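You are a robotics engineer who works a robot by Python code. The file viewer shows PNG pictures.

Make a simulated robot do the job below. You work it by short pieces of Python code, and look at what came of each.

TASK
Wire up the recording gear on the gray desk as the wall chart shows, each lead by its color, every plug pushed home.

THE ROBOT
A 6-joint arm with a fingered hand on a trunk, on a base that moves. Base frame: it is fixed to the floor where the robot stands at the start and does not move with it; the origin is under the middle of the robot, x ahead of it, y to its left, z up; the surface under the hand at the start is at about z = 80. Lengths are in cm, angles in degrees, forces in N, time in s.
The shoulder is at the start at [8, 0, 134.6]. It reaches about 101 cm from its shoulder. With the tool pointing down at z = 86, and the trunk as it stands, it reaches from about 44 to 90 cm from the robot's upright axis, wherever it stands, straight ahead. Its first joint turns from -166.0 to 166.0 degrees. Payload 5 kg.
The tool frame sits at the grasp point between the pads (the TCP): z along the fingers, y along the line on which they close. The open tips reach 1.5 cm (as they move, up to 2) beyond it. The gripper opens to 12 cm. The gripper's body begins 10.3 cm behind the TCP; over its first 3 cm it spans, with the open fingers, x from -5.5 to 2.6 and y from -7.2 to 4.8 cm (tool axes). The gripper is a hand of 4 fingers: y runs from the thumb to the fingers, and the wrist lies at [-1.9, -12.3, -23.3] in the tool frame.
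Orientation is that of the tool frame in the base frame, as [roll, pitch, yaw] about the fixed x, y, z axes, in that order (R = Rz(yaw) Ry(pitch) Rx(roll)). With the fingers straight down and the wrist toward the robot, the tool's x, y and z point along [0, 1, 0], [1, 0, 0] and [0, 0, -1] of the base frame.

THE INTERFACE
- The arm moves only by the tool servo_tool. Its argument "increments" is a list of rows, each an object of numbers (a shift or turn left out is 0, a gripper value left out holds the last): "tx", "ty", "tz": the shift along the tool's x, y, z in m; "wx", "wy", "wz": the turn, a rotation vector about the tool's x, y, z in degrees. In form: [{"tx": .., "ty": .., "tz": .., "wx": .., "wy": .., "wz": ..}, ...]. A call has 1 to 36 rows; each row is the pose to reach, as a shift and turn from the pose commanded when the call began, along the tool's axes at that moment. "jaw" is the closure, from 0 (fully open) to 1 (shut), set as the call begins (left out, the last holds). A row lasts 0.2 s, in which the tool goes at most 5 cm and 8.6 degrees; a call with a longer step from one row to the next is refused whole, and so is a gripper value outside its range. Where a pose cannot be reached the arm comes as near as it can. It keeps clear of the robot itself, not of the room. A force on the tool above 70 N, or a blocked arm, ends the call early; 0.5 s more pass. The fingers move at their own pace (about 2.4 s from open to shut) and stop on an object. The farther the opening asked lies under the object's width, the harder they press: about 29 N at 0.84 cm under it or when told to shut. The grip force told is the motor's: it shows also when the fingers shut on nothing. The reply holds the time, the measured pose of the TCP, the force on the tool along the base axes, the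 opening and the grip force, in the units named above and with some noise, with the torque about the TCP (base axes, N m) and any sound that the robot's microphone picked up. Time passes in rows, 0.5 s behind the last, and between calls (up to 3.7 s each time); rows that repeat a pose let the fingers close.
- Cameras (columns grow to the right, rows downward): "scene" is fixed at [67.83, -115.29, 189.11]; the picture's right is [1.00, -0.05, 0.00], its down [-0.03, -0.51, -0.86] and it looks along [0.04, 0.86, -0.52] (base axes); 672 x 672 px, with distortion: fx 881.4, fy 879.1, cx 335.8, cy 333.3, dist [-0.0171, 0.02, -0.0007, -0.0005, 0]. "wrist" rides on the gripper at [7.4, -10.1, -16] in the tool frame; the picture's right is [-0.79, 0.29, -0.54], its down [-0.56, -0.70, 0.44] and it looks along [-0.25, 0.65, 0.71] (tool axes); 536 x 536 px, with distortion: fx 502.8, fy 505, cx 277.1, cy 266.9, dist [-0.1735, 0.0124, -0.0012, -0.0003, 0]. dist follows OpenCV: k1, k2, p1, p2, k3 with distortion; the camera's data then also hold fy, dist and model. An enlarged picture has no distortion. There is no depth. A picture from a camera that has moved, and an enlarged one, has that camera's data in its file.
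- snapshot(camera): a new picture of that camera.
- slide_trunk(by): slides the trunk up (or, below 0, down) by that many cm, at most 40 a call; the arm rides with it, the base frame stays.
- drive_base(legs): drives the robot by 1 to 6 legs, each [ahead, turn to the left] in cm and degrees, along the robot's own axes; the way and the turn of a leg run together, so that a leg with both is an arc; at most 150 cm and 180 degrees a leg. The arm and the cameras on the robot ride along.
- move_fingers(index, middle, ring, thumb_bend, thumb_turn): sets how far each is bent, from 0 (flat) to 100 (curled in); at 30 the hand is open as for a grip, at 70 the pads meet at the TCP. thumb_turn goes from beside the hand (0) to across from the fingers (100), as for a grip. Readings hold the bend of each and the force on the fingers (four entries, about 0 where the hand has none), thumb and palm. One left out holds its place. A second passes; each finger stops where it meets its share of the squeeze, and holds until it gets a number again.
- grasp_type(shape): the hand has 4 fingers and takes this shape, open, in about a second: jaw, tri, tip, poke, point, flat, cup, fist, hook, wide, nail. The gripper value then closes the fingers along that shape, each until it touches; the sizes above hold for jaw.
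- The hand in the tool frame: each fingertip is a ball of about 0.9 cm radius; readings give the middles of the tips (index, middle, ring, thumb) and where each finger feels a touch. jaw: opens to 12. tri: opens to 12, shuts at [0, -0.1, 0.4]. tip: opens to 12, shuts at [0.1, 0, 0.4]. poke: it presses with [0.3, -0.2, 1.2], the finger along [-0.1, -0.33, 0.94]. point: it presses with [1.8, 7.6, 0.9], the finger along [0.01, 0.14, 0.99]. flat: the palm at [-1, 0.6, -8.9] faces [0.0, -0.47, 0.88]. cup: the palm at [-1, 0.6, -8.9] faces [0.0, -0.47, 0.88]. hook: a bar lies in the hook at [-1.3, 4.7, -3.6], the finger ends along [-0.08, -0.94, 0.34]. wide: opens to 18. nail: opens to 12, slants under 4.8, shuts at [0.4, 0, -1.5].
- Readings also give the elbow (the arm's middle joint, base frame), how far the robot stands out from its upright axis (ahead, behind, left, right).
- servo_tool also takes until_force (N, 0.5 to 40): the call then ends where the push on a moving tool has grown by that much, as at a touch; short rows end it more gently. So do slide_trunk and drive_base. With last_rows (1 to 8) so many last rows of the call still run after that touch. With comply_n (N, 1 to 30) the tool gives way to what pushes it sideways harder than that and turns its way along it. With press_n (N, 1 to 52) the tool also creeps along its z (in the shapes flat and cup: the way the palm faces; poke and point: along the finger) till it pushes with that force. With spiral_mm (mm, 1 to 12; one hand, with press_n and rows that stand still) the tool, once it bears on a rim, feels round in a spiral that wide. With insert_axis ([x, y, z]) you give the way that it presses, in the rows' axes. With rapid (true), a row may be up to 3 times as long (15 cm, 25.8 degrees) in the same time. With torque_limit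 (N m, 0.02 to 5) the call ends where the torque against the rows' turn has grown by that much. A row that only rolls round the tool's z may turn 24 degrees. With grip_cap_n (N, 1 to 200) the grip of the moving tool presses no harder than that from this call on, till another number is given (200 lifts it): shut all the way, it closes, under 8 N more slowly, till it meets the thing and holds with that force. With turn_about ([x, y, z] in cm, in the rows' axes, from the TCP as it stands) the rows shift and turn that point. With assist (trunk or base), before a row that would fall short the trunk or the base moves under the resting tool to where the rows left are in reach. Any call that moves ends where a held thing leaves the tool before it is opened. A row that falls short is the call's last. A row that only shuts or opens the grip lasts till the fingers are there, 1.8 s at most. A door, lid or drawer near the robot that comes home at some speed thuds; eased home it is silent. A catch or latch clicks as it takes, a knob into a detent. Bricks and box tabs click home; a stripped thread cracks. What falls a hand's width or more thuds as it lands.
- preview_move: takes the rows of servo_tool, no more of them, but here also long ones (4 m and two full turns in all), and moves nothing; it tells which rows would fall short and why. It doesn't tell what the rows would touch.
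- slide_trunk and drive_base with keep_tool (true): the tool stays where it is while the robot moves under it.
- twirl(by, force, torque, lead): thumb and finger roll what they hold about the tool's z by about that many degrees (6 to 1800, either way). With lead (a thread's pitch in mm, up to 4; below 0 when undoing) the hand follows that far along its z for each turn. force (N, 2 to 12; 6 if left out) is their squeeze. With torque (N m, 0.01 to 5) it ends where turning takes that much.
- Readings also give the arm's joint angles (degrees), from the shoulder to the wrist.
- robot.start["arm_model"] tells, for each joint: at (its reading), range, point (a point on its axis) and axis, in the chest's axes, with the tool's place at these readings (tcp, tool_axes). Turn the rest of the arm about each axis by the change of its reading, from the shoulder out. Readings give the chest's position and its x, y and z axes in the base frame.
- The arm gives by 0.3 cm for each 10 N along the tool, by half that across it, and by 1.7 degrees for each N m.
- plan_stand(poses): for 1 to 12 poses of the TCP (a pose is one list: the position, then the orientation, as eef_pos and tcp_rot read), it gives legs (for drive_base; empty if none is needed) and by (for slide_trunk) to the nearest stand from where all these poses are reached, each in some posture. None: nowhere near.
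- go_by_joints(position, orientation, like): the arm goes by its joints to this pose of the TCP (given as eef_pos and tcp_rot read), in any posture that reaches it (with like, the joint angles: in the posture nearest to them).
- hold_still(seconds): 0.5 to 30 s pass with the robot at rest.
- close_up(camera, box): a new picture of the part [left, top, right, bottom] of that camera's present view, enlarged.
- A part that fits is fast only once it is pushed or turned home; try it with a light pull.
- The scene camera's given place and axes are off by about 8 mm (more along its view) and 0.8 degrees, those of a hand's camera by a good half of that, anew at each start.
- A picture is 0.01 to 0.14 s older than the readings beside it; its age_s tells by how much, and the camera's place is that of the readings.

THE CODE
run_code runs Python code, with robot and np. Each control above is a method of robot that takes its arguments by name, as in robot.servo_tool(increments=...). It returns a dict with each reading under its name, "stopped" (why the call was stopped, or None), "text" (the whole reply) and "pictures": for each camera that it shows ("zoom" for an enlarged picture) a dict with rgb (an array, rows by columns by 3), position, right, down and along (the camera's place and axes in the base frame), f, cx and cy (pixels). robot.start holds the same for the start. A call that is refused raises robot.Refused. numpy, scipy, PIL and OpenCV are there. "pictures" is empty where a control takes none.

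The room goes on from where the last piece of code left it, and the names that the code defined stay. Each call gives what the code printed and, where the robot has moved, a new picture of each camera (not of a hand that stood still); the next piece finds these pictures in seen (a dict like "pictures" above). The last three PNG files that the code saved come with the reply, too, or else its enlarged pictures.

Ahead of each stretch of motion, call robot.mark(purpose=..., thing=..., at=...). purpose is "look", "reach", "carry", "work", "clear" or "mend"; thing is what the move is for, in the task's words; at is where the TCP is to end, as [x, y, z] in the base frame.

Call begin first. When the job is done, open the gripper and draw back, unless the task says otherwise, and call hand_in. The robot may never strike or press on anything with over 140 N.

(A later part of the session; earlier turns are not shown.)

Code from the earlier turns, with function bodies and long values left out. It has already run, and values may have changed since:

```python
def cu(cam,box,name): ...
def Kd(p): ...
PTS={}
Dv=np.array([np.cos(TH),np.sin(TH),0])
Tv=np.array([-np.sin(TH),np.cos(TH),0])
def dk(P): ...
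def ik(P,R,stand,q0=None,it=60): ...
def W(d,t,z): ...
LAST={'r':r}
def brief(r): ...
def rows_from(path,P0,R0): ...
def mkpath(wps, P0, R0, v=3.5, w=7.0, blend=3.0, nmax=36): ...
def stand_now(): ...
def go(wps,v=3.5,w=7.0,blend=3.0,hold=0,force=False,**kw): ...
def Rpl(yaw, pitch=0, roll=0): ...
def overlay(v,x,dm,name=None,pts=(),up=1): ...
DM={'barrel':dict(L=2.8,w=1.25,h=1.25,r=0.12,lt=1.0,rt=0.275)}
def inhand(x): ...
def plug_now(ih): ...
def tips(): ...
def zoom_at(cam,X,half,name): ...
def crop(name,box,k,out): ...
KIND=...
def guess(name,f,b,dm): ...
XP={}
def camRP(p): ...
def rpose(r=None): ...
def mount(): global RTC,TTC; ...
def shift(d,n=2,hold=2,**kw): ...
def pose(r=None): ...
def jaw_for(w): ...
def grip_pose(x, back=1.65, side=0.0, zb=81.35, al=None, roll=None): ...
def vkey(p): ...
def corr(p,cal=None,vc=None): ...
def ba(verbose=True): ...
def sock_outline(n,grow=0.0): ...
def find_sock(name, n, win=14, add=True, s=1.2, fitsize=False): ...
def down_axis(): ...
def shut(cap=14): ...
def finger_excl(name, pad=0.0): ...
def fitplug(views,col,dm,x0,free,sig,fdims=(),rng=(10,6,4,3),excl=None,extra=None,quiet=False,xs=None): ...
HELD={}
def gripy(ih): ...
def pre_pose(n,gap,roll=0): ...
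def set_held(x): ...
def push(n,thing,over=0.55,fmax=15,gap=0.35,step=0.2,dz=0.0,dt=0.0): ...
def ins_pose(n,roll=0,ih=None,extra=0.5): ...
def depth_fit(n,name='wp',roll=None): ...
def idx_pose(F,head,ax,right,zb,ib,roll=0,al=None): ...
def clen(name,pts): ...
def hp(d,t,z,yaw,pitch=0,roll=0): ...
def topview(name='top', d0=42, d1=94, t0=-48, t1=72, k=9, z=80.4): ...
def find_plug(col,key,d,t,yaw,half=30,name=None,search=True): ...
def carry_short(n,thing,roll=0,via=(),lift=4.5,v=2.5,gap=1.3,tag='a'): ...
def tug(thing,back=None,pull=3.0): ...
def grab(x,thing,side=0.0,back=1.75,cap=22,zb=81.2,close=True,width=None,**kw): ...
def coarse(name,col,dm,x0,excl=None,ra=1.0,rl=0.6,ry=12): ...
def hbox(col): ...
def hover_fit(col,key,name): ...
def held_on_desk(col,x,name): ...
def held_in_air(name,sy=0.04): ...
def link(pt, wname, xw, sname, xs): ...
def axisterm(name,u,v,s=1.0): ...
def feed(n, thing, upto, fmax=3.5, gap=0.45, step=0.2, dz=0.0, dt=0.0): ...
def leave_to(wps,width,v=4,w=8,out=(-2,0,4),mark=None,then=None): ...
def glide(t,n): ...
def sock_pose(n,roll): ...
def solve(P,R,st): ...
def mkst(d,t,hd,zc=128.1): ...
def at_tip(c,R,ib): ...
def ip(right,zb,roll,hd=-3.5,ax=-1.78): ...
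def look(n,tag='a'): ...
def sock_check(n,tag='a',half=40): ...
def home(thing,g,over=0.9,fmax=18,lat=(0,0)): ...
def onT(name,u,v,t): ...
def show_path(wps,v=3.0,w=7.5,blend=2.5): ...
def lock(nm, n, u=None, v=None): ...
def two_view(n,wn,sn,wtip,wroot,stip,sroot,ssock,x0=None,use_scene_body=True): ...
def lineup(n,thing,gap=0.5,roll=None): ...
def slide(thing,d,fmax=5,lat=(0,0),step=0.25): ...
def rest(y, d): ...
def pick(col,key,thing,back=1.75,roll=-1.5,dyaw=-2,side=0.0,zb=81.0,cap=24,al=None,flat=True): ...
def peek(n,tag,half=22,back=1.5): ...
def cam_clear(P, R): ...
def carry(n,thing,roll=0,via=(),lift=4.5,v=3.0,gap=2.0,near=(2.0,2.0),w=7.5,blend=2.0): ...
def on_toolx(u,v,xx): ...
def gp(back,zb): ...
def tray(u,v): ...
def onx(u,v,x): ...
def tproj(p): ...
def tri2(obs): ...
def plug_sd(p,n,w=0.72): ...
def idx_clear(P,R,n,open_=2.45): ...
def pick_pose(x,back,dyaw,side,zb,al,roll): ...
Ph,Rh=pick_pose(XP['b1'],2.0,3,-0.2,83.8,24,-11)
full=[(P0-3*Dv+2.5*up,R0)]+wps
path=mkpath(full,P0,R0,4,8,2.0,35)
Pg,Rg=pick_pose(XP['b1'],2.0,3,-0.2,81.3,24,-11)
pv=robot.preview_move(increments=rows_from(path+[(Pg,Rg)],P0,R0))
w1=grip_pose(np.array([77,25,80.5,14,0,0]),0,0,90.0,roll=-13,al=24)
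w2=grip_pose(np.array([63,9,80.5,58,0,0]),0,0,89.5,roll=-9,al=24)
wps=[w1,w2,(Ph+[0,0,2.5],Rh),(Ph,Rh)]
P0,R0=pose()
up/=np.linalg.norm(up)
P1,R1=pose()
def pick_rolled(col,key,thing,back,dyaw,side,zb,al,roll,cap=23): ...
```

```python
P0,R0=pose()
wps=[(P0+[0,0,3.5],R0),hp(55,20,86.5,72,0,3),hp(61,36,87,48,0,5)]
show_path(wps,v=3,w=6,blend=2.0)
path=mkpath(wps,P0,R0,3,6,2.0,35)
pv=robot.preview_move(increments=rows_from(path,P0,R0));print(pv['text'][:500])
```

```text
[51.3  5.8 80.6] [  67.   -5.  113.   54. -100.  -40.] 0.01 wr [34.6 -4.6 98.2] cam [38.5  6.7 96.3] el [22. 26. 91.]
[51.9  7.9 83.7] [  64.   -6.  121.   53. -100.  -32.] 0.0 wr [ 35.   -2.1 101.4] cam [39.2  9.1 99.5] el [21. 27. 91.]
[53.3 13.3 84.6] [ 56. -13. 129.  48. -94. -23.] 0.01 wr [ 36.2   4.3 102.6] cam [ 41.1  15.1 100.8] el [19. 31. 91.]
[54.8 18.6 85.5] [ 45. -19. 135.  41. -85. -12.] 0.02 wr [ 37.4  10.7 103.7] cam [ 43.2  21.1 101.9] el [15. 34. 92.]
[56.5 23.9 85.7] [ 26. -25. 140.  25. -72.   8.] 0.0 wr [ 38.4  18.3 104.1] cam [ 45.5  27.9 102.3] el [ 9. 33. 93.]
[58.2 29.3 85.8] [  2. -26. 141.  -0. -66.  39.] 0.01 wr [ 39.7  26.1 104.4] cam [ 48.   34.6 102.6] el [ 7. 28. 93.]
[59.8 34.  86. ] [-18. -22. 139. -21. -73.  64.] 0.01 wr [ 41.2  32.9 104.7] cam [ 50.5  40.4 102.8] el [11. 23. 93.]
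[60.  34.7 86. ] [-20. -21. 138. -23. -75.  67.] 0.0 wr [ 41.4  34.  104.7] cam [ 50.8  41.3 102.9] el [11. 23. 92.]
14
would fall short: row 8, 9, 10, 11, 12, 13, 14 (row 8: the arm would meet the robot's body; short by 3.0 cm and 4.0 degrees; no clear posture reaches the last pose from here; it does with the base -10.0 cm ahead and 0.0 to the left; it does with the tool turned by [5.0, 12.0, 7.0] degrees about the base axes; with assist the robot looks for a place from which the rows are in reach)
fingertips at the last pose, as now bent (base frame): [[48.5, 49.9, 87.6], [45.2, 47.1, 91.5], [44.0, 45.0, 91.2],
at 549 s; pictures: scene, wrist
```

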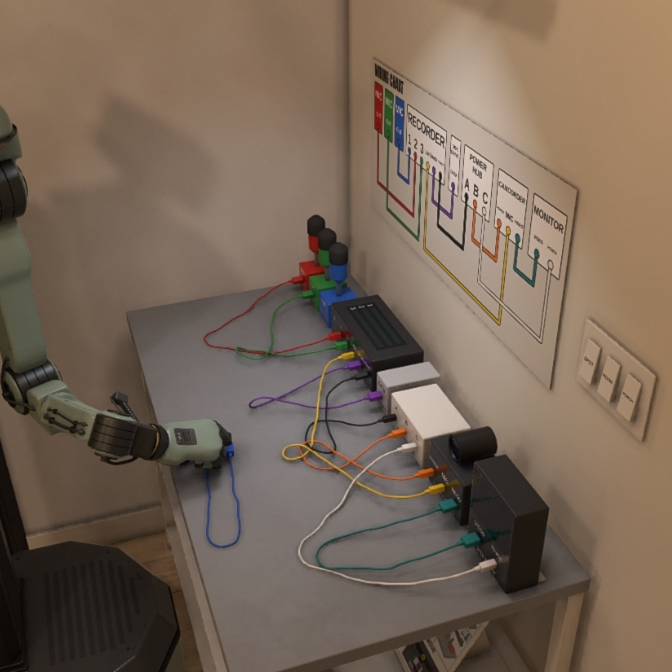

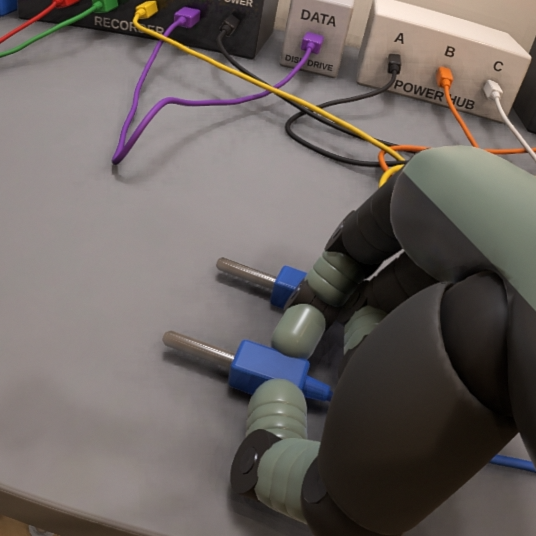

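```python
wps=[(P0+[0,0,3.5],R0),hp(55,17,87,76,0,3),hp(63,28,88.5,68,0,8),hp(69,37,88.5,48,0,8)]
show_path(wps,v=3,w=6,blend=2.0)
path=mkpath(wps,P0,R0,3,6,2.0,35)
pv=robot.preview_move(increments=rows_from(path,P0,R0));print(pv['text'][:300])
if pv['text'].startswith('every row'):
    robot.mark(purpose='carry',thing='blue lead',at=[float(a) for a in pre_pose('MB',1.5,5)[0]])
    r=go(wps,v=2.6,w=6,blend=2.0);tips()
    topview('top',42,94,-25,72,10)
```

```text
[51.3  5.8 80.6] [  67.   -5.  113.   54. -100.  -40.] 0.01 wr [34.6 -4.6 98.2] cam [38.5  6.7 96.3] el [22. 26. 91.]
[52.1  8.1 83.9] [  64.   -6.  121.   53. -100.  -32.] 0.0 wr [ 35.4  -2.1 101.7] cam [39.5  9.1 99.8] el [21. 27. 91.]
[54.1 13.4 85.4] [ 55. -11. 129.  48. -95. -21.] 0.01 wr [ 37.3   4.  103.6] cam [ 42.1  14.9 101.8] el [19. 30. 91.]
[56.9 18.4 86.4] [ 42. -14. 134.  40. -89.  -8.] 0.02 wr [ 40.2   9.7 105. ] cam [ 45.5  20.4 103.2] el [17. 31. 91.]
[60.2 23.2 87.1] [ 27. -14. 136.  29. -83.   7.] 0.0 wr [ 43.7  15.3 106.1] cam [ 49.6  25.6 104.2] el [16. 30. 91.]
[63.4 28.1 87.5] [ 11. -12. 136.  14. -80.  25.] 0.0 wr [ 46.7  21.6 106.9] cam [ 53.6  31.4 104.9] el [17. 28. 91.]
[66.4 33.1 87.5] [ -7. -10. 134.  -7. -79.  50.] 0.0 wr [ 48.8  30.  106.9] cam [ 57.4  38.2 104.9] el [19. 27. 91.]
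[68.  35.7 87.5] [-15.  -6. 131. -17. -81.  61.] 0.01 wr [ 50.1  34.3 106.9] cam [ 59.5  41.7 104.9] el [21. 27. 91.]
[68.  35.7 87.5] [-15.  -6. 131. -17. -81.  61.] 0.01 wr [ 50.1  34.3 106.9] cam [ 59.5  41.7 104.9] el [21. 27. 91.]
15
every row is in reach
fingertips at the last pose, as now bent (base frame): [[55.9, 53.2, 89.1], [52.8, 50.2, 93.0], [51.6, 48.2, 92.8], [53.2, 54.1, 89.1]]
t 552.6 stop: None | DTz [68.05 35.81 87.49] rot [178.6, -28.4, 66.6] | F(DTz) [ 0.51 -0.05 -0.5 ] w 0.83 gf 23.6 q [-15.5, -6.3, 0.0, 130.8, -17.3, -81.0, 60.8]
   > touch: [[0.2, 0.64, -1.06], -, -, [0.15, -0.88, -1.12]]
   > joints allow a turn about the tool's z of: [40.0, -150.0]
tips [[68.81, 34.74, 89.12], [66.45, 36.63, 89.2]] [0.5, 1.35, -1.48] [0.46, -1.67, -1.66] [18.5, 0.0, 0.1, 0.0, 18.5, 0.2]
touch [[68.24, 35.15, 88.6], None, None, [67.05, 36.09, 88.59]]
at 553 s; pictures: scene, wrist, top.png
```

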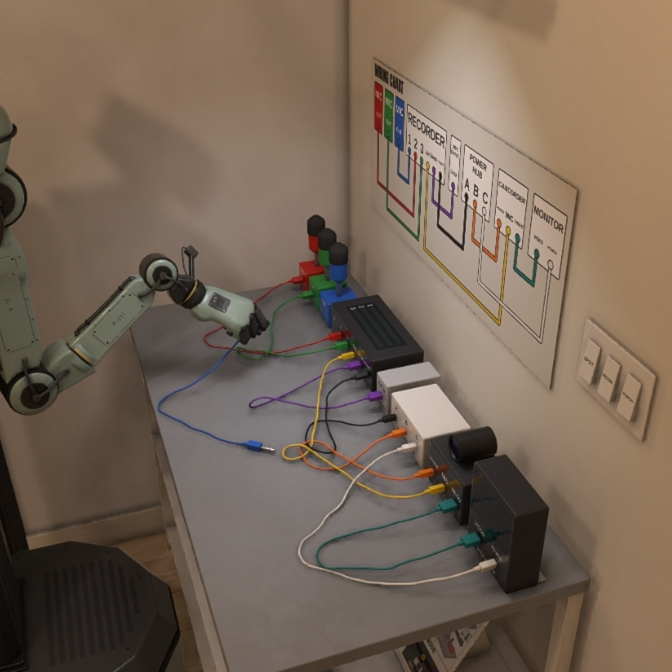

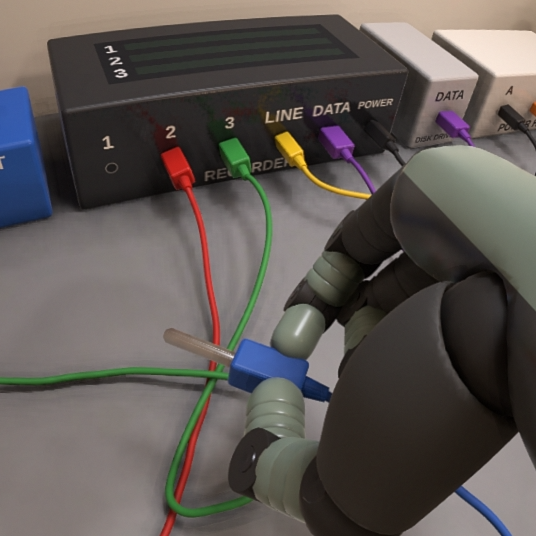

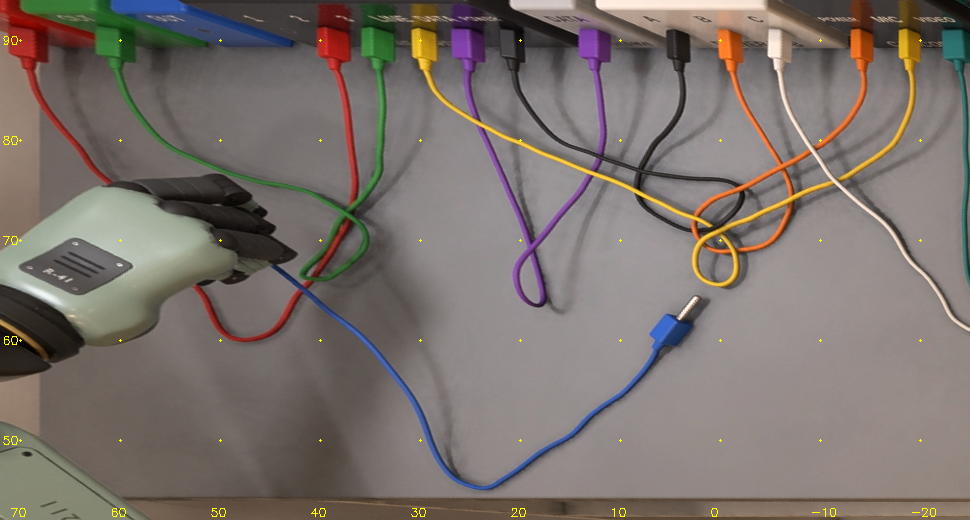

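```python
print(stand_now())
for j in robot.start['arm_model']['joints'] if isinstance(robot.start['arm_model'],dict) and 'joints' in robot.start['arm_model'] else [robot.start['arm_model']]: print(j)
x=find_plug('blue','b2',62.2,3.8,-34);print(x)
```

```text
(5.2, 29.78, np.float64(16.020946580080047), 131.8)
{'at': [-37.2, 41.66, 0.0, 101.75, -22.89, -110.82, 22.68], 'range': [[-164.0, 164.0], [-66.0, 124.0], [0.0, 0.0], [2.0, 147.0], [-164.0, 164.0], [-115.0, 115.0], [-172.0, 172.0]], 'point': [[7.99, -0.02, 10.51], [7.99, -0.02, 0.01], [14.46, 4.89, -9.12], [31.85, 18.09, -27.83], [39.49, 23.89, -21.4], [50.46, 32.22, -2.84], [54.68, 32.22, -8.43]], 'axis': [[0.0001, 0.0001, -1.0], [0.6045, -0.7966, 0.0], [0.0, 0.0, 0.0], [0.6045, -0.7966, 0.0], [0.4748, 0.3603, 0.803], [0.3081, -0.9227, 0.2318], [0.6018, 0.0004, -0.7986]], 'slides': [False, False, False, False, False, False, False], 'tcp': [62.76, 34.17, -26.14], 'tool_axes': [[-0.0002, 1.0, 0.0003], [1.0, 0.0002, 0.0], [0.0, 0.0003, -1.0]]}
fit [ 62.05   3.67  80.69 -38.96   0.     0.  ] {} n [74] med 0.48 sd [0.01, 0.02, 0.74]
[ 62.05   3.67  80.69 -38.96   0.     0.  ]
at 553 s; pictures: s_b2.png, s_b2_o.png
```

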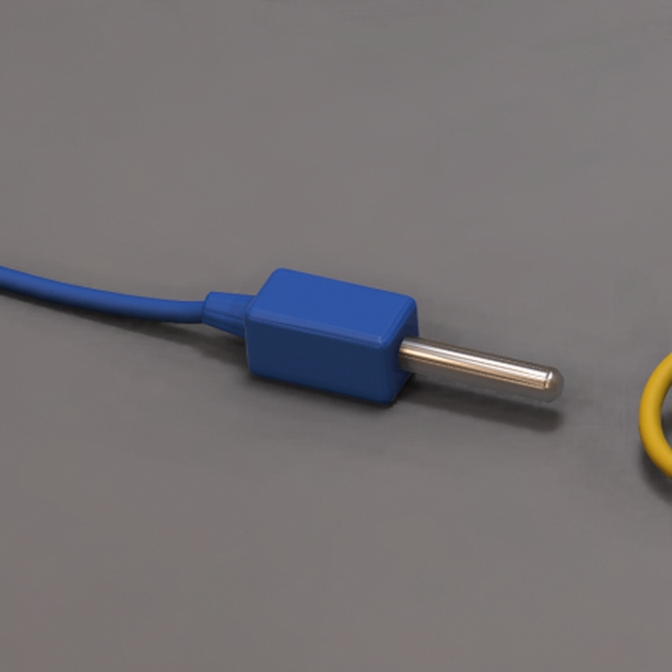

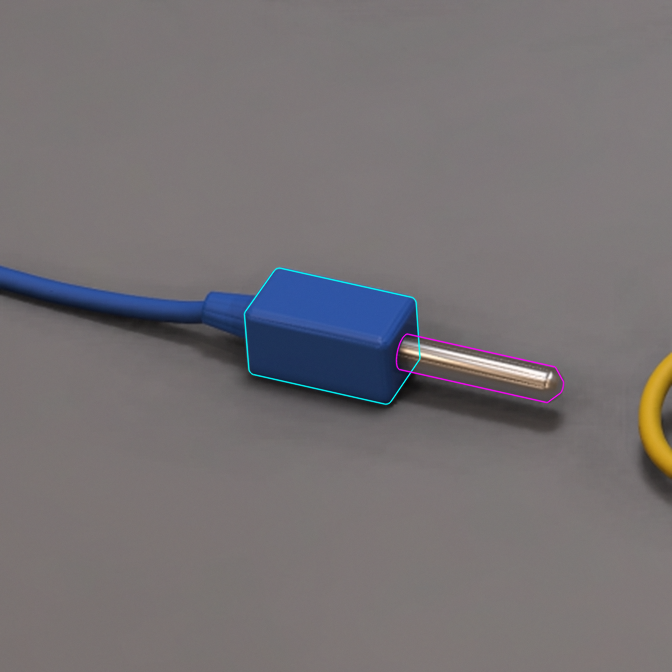

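```python
print([k for k in robot.start.keys()]);print([k for k in LAST['r'].keys()])
import re
print([l for l in LAST['r']['text'].split('\n') if 'trunk' in l or 'chest' in l or 'stands out' in l][:5])
st=stand_now()
for d,t,h in((61,8,-70),(61,14,-80),(58,16,-90),(60,25,-95)):
    out=[]
    for zc in(131.8,136,140,144,148,152,156,160):
        best=None
        for al in(20,27):
            for ro in(-5,3):
              for mis in(5,15):
                P,R=grip_pose(np.array([d,t,80.7,h+mis,0,0]),0,0,81.3,al=al,roll=ro)
                q,e,ps=ik(P,R,(st[0],st[1],st[2],zc),[-5,50,60,-10,-100,160])
                if best is None or e<best[0]-0.02:best=(round(float(e),1),al,ro,mis,q.round(0).tolist())
        out.append((zc,best))
    print((d,t,h));[print('   ',o) for o in out]
```

```text
['stopped', 'text', 'time_s', 'eef_pos', 'tcp_rot', 'ft_force', 'wrist_torque', 'gripper_width', 'gripper_force', 'shape', 'bend', 'finger forces', 'fingertips', 'joint angles', 'elbow', 'trunk travel left (down, up)', 'robot x, y, heading', 'stands out', 'chest position', 'chest axes', 'pictures', 'arm_model']
['stopped', 'text', 'time_s', 'eef_pos', 'tcp_rot', 'ft_force', 'wrist_torque', 'gripper_width', 'gripper_force', 'shape', 'bend', 'finger forces', 'fingertips', 'touch', 'joint angles', 'elbow', "joints allow a turn about the tool's z of", 'trunk travel left (down, up)', 'robot x, y, heading', 'stands out', 'chest position', 'chest axes', 'pictures']
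['trunk travel left (down, up): [-59.6, 24.4]', 'stands out: [59.0, 29.6, 33.8, 33.8]', 'chest position: [5.2, 29.78, 131.8]', 'chest axes: [[0.9612, 0.276, 0.0002], [-0.276, 0.9612, 0.0], [-0.0002, -0.0001, 1.0]]']
(61, 8, -70)
    (131.8, (1.5, 27, 3, 15, [3.0, 7.0, 104.0, -46.0, -115.0, 132.0]))
    (136, (0.0, 27, 3, 15, [3.0, 6.0, 98.0, -43.0, -113.0, 137.0]))
    (140, (0.0, 20, -5, 15, [3.0, 10.0, 85.0, -44.0, -114.0, 135.0]))
    (144, (0.0, 20, -5, 5, [4.0, 15.0, 71.0, -38.0, -113.0, 149.0]))
    (148, (0.0, 20, -5, 5, [4.0, 17.0, 62.0, -37.0, -107.0, 154.0]))
    (152, (0.0, 20, -5, 5, [4.0, 20.0, 50.0, -35.0, -100.0, 159.0]))
    (156, (0.0, 20, -5, 5, [4.0, 26.0, 32.0, -35.0, -90.0, 166.0]))
    (160, (0.0, 20, 3, 5, [6.0, 25.0, 29.0, -33.0, -79.0, 169.0]))
(61, 14, -80)
    (131.8, (8.2, 27, 3, 15, [-5.0, 11.0, 100.0, -44.0, -115.0, 146.0]))
    (136, (4.8, 27, 3, 15, [-4.0, 10.0, 93.0, -41.0, -115.0, 152.0]))
    (140, (1.7, 27, 3, 15, [-4.0, 9.0, 87.0, -38.0, -115.0, 156.0]))
    (144, (0.0, 20, 3, 15, [-1.0, 11.0, 80.0, -32.0, -114.0, 155.0]))
    (148, (0.0, 20, -5, 5, [-1.0, 21.0, 56.0, -28.0, -113.0, 168.0]))
    (152, (0.0, 20, -5, 15, [-3.0, 20.0, 51.0, -32.0, -104.0, 165.0]))
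    (156, (0.0, 20, -5, 15, [-3.0, 26.0, 33.0, -31.0, -94.0, 171.0]))
    (160, (0.7, 20, 3, 15, [-1.0, 24.0, 31.0, -29.0, -83.0, 172.0]))
(58, 16, -90)
    (131.8, (13.4, 27, 3, 15, [-7.0, 11.0, 101.0, -42.0, -115.0, 156.0]))
    (136, (9.5, 27, 3, 15, [-6.0, 10.0, 95.0, -37.0, -115.0, 162.0]))
    (140, (5.8, 27, 3, 15, [-6.0, 9.0, 88.0, -34.0, -115.0, 167.0]))
    (144, (2.2, 27, 3, 15, [-5.0, 9.0, 80.0, -32.0, -115.0, 171.0]))
    (148, (0.0, 20, 3, 15, [-2.0, 11.0, 74.0, -26.0, -114.0, 170.0]))
    (152, (0.3, 20, 3, 15, [-2.0, 12.0, 64.0, -24.0, -107.0, 172.0]))
    (156, (1.6, 20, 3, 15, [-2.0, 16.0, 53.0, -24.0, -99.0, 172.0]))
    (160, (3.3, 20, 3, 15, [-2.0, 21.0, 35.0, -23.0, -89.0, 172.0]))
(60, 25, -95)
    (131.8, (18.4, 27, 3, 15, [-17.0, 18.0, 94.0, -34.0, -115.0, 172.0]))
    (136, (13.9, 27, 3, 15, [-17.0, 17.0, 86.0, -29.0, -115.0, 172.0]))
    (140, (10.3, 27, 3, 15, [-16.0, 16.0, 79.0, -26.0, -115.0, 172.0]))
    (144, (6.9, 20, 3, 15, [-13.0, 16.0, 74.0, -19.0, -115.0, 172.0]))
    (148, (5.1, 20, 3, 15, [-12.0, 17.0, 65.0, -17.0, -115.0, 172.0]))
    (152, (5.7, 20, -5, 15, [-12.0, 27.0, 39.0, -16.0, -109.0, 172.0]))
    (156, (6.8, 20, 3, 15, [-12.0, 23.0, 40.0, -15.0, -99.0, 172.0]))
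    (160, (7.8, 20, -5, 15, [-12.0, 39.0, 2.0, -15.0, -83.0, 172.0]))
at 553 s; pictures: none, as the robot has not moved
```

```python
P0,R0=pose();Pt,Rt=pre_pose('R1',1.5,-12)
wps=[hp(77,39,87.5,16,0,-4),(Pt-2*Dv+[0,0,1.5],Rt),(Pt,Rt)]
show_path(wps,v=2.5,w=7,blend=1.5)
robot.mark(purpose='carry',thing='blue lead',at=[float(a) for a in Pt])
r=go(wps,v=2.2,w=6.5,blend=1.5,hold=1);tips()
topview('top',42,94,-25,72,10)
wn,sn=peek('R1','a',half=24,back=2.5)
```

```text
[68.4 35.9 87.5] [-17.  -6. 130. -20. -81.  63.] 0.0 wr [ 50.2  35.3 106.7] cam [ 59.8  42.4 104.8] el [21. 27. 91.]
[70.9 36.8 87.2] [-25.  -1. 123. -35. -85.  77.] 0.0 wr [ 52.4  40.7 105.6] cam [ 63.2  45.7 103.7] el [24. 28. 91.]
[73.8 37.7 86.8] [-31.   6. 112. -49. -90.  90.] 0.0 wr [ 55.9  46.7 104. ] cam [ 67.6  49.2 102.3] el [28. 31. 92.]
[77.2 38.2 85.8] [-33.  14.  96. -58. -96. 101.] 0.0 wr [ 61.2  52.  101.6] cam [ 73.2  52.  100.2] el [33. 34. 93.]
[81.3 37.9 83.9] [-33.  25.  73. -64. -99. 114.] 0.0 wr [68.2 56.1 97.9] cam [80.  53.6 96.8] el [39. 38. 97.]
[83.2 37.9 82.6] [-32.  28.  67. -64. -97. 117.] 0.0 wr [70.2 56.1 96.6] cam [81.9 53.5 95.4] el [41. 38. 98.]
[83.2 37.9 82.6] [-32.  28.  67. -64. -97. 117.] 0.0 wr [70.2 56.1 96.6] cam [81.9 53.5 95.4] el [41. 38. 98.]
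11
t 555.3 stop: None | DTz [83.38 37.74 82.48] rot [156.9, -25.7, 28.3] | F(DTz) [-0.14  0.57 -0.1 ] w 0.76 gf 22.9 q [-31.6, 28.4, 0.0, 66.3, -63.6, -96.7, 117.2]
   > touch: [[0.66, 0.58, -1.26], -, -, [0.29, -0.9, -1.43]]
   > joints allow a turn about the tool's z of: [60.0, -280.0]
tips [[83.4, 37.3, 84.35], [82.76, 39.77, 83.3]] [0.86, 1.13, -1.47] [0.28, -1.56, -1.65] [18.1, 0.1, 0.0, 0.0, 17.9, 0.0]
touch [[83.32, 37.72, 83.9], None, None, [82.88, 39.09, 83.36]]
rigid [ 84.93  38.18  83.27  -0.17  -0.25 -11.78]
at 555 s; pictures: scene, wrist, sc_R1a.png, air_R1a_o.png, sc_R1a_o.png
```

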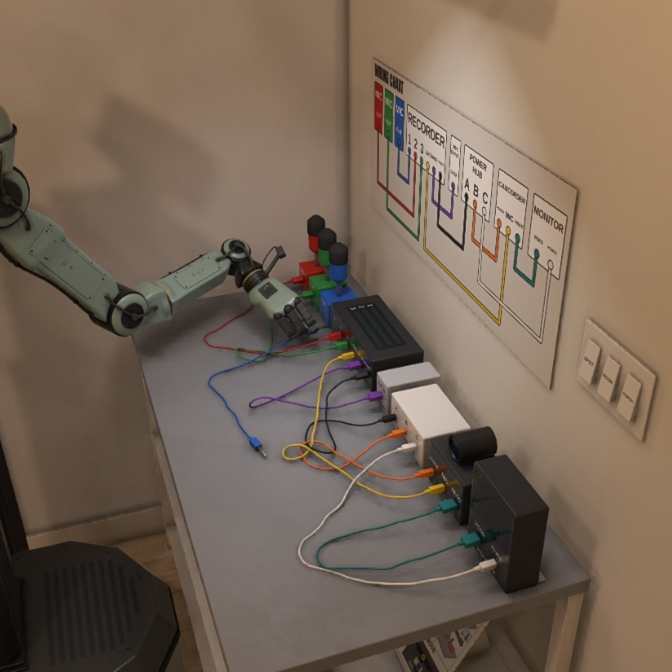

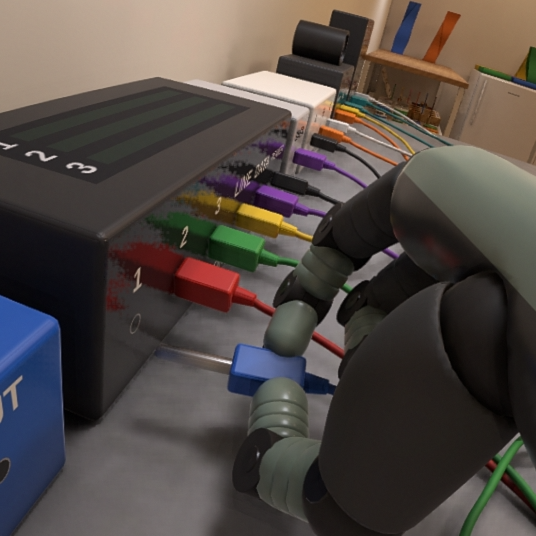

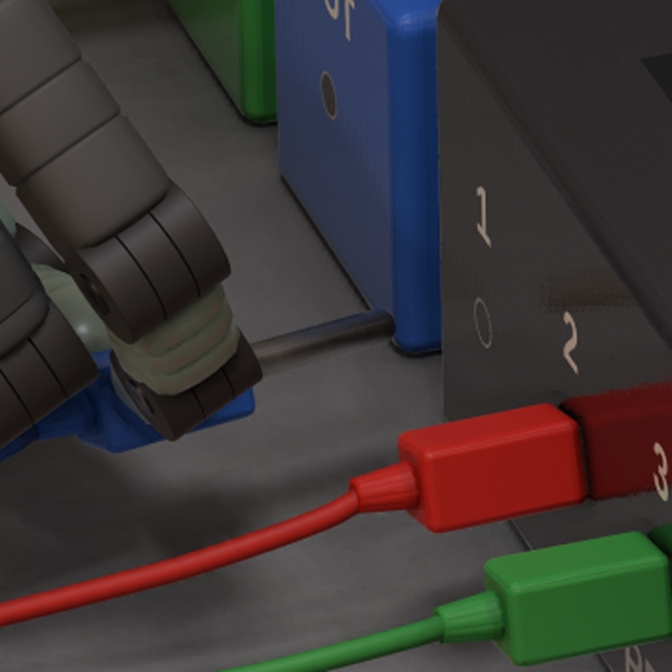

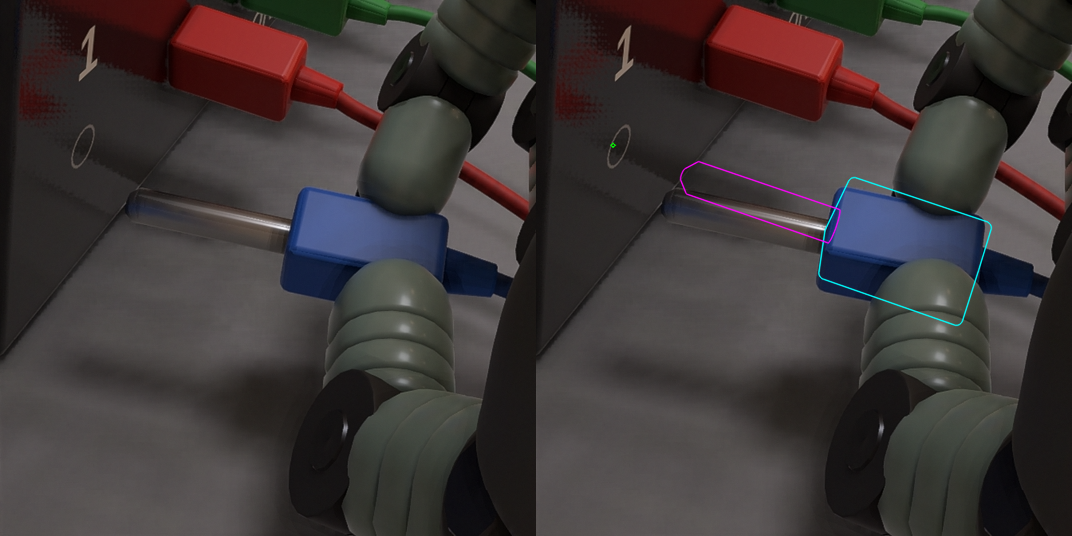

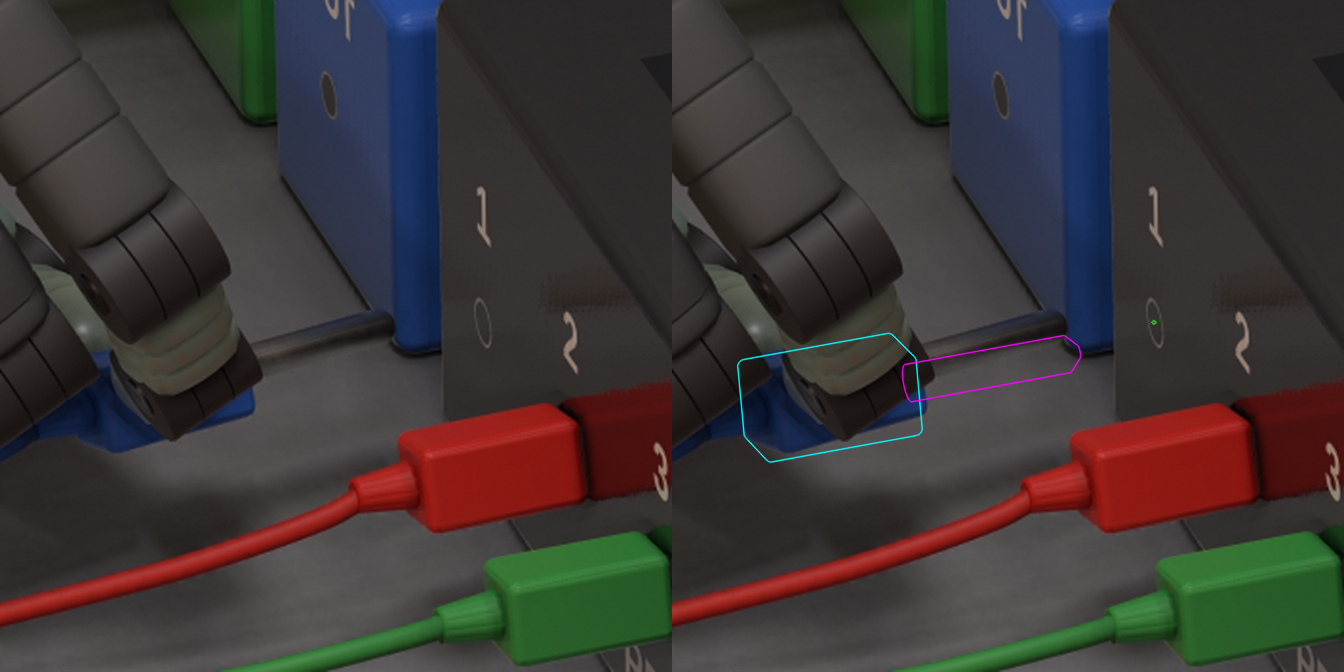

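```python
lock(wn,'R1',83,146)
x0=plug_now(HELD['ih']);x0[3]+=10;x0[1]+=0.3;x0[0]+=0.15
xg=two_view('R1',wn,sn,(146,207),(286,234),(377,326),(262,355),(483,322.5),x0=x0)
for ro in(-6,-9,-12,-15,-18):
    Pi,Ri=ins_pose('R1',ro,extra=0.4);q,e,ps=solve(Pi,Ri,stand_now());print(ro,cam_clear(Pi,Ri),idx_clear(Pi,Ri,'R2',0.7)[0][0],idx_clear(Pi,Ri,'R2',2.0)[0][0],q.round(0),round(e,2))
```

```text
lock [0.11 0.04 0.01] resid [-0. -0.]
scene offset [1.62 0.69]
fit [ 85.04  38.67  83.38   8.83  -1.74 -13.8 ] {} n [45] med 0.48 sd [0.01, 0.02, 0.01, 0.56, 0.43, 2.49]
resid [-1.7 -1.  -0.9 -0.5  0.4  0.3 -0.7] tip [88.   39.13 83.29] socket [89.32 38.3  83.48]
-6 (np.float64(1.22), array([88.8, 51.5, 97.3])) -0.12 -0.35 [-28.  40.  50. -56. -97. 129.] 0.01
-9 (np.float64(1.07), array([88.8, 52.2, 96.6])) 0.03 -0.17 [-29.  41.  46. -59. -96. 130.] 0.0
-12 (np.float64(1.06), array([88.8, 52.9, 95.8])) 0.18 0.02 [-29.  42.  42. -61. -96. 132.] 0.0
-15 (np.float64(1.05), array([88.8, 53.5, 95. ])) 0.35 0.21 [-30.  44.  37. -63. -96. 134.] 0.01
-18 (np.float64(1.04), array([88.8, 54.1, 94.2])) 0.52 0.39 [-30.  46.  30. -65. -96. 137.] 0.0
at 555 s; pictures: air_R1a_o.png, sc_R1a_o.png
```

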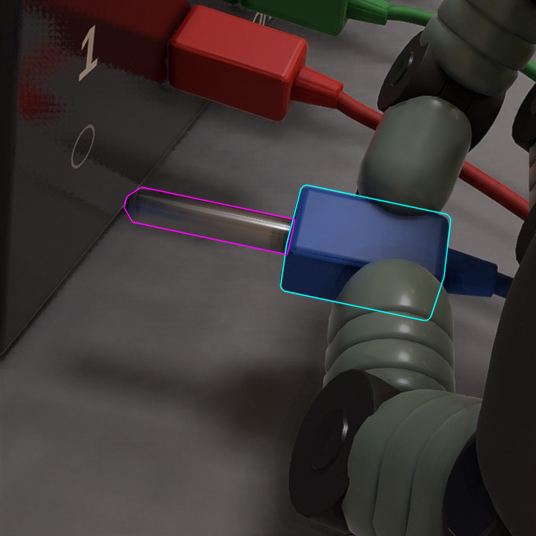

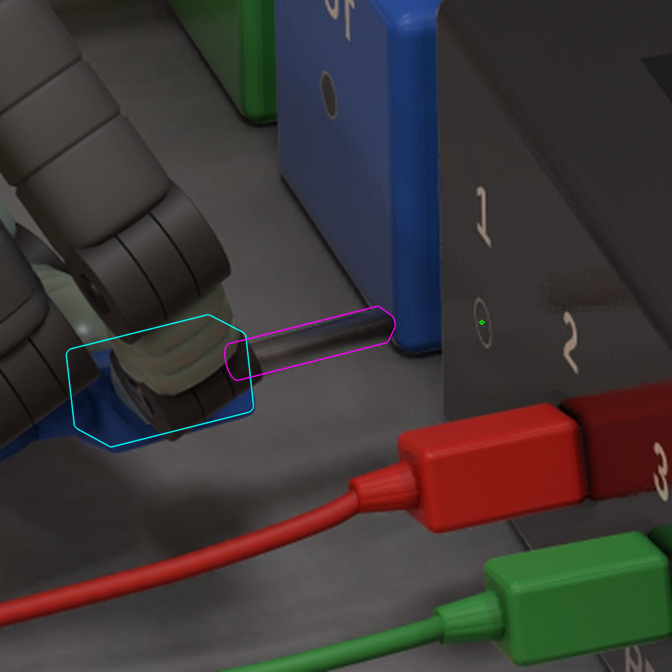

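```python
lineup('R1','blue lead',0.5,roll=-14.5)
wn,sn=peek('R1','b',half=20,back=2.0)
```

```text
t 556.7 stop: None | DTz [83.9  37.67 82.47] rot [155.9, -27.4, 19.9] | F(DTz) [-0.2   0.37 -0.1 ] w 0.77 gf 23.1 q [-31.5, 35.3, 0.0, 53.5, -63.7, -101.5, 127.5]
   > touch: [[0.79, 0.54, -1.42], -, -, [0.41, -0.86, -1.51]]
   > joints allow a turn about the tool's z of: [40.0, -290.0]
tips [[83.91, 37.2, 84.42], [83.7, 39.62, 83.35]] [0.86, 1.13, -1.47] [0.3, -1.46, -1.62] [18.5, 0.1, 0.1, 0.0, 18.6, 0.0]
touch [[83.95, 37.73, 84.13], None, None, [83.76, 39.03, 83.53]]
rigid [ 85.76  38.29  83.49  -0.03  -0.05 -14.63]
at 557 s; pictures: scene, wrist, sc_R1b.png, air_R1b_o.png, sc_R1b_o.png
```

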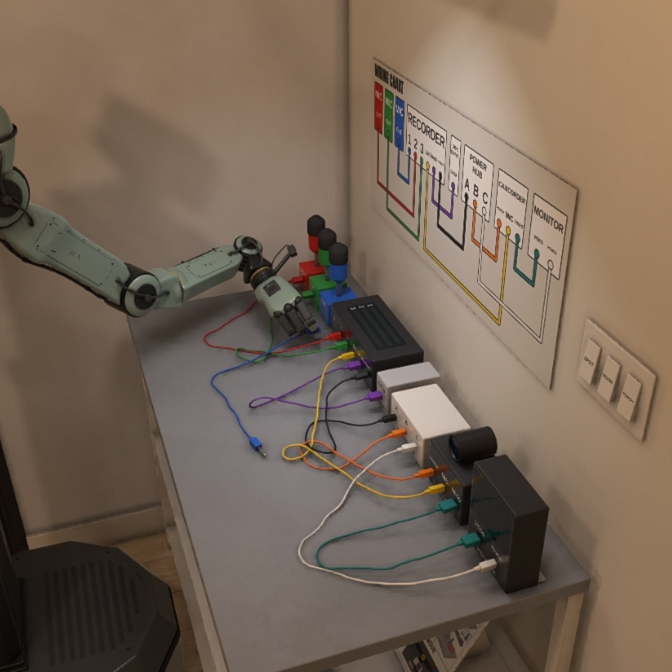

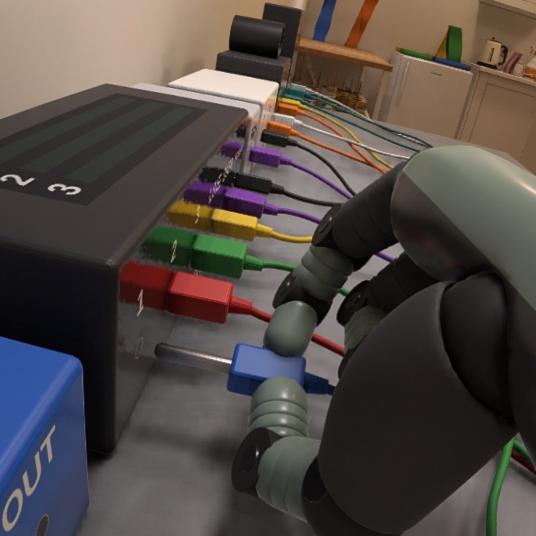

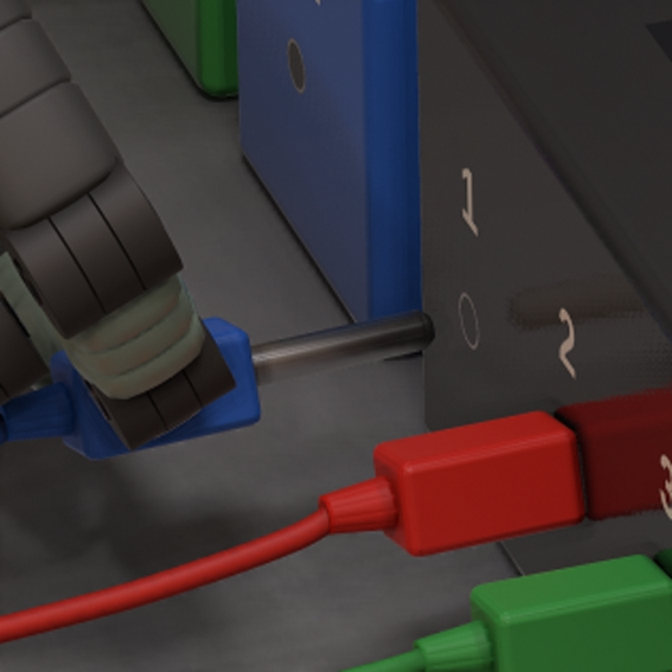

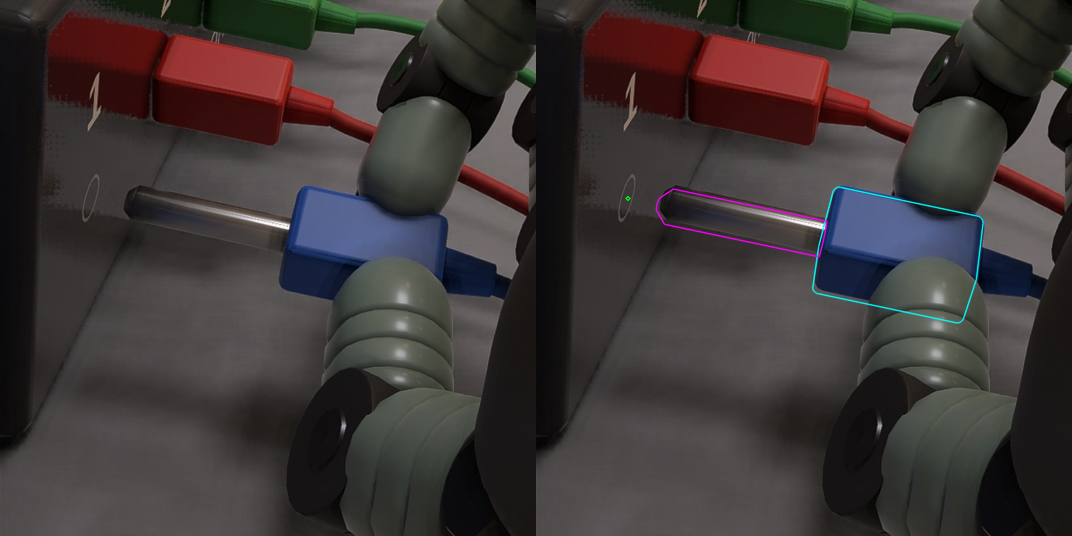

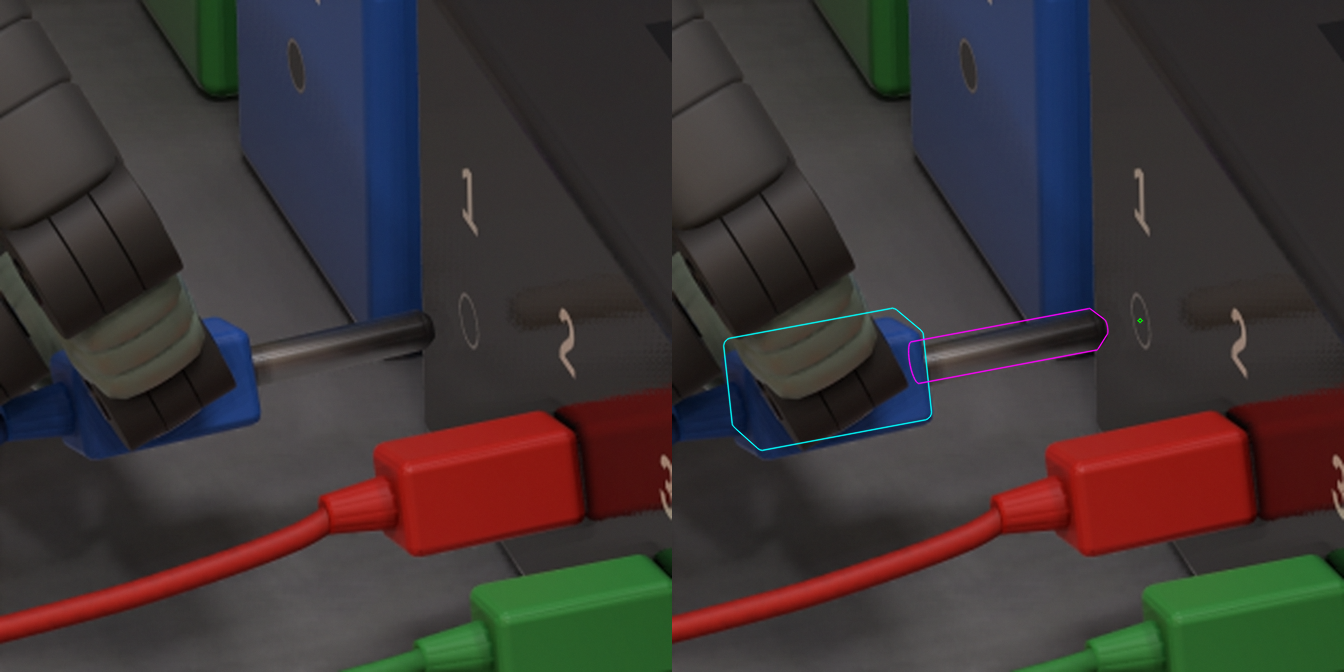

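```python
r=slide('blue lead',2.9,fmax=4,lat=(0.08,-0.04),step=0.25)
wn,sn=peek('R1','c',half=20,back=2.0)
zoom_at('scene',W(89,50,95),45,'chk')
```

```text
t 558.4 stop: stopped in row 6: the force on the tool changed by as much as was asked; the commanded pose now lies on the row's line, as far along as the tool got | DTz [85.03 37.78 82.4 ] rot [156.0, -27.2, 20.0] | F(DTz) [-1.57  0.68  0.2 ] w 0.77 gf 23.0 q [-31.0, 37.2, 0.0, 50.0, -63.4, -100.3, 128.6]
   > touch: [[0.46, 0.64, -1.39], -, -, [0.47, -0.98, -1.16]]
   > joints allow a turn about the tool's z of: [40.0, -290.0]
   > stopped in row 6: the force on the tool changed by as much as was asked; the commanded pose now lies on the row's line, as far along as the tool got
tips [[84.76, 37.24, 84.31], [84.83, 39.89, 83.46]] [0.61, 1.2, -1.41] [0.41, -1.56, -1.71] [16.9, 0.1, 0.0, 0.1, 18.7, 0.1]
touch [[84.71, 37.74, 84.02], None, None, [85.04, 39.15, 83.25]]
rigid [ 86.82  38.43  83.5    0.05  -0.23 -14.61] went 1.05
rigid [ 86.82  38.43  83.5    0.05  -0.23 -14.61]
at 558 s; pictures: scene, wrist, air_R1c_o.png, sc_R1c_o.png, chk.png
```

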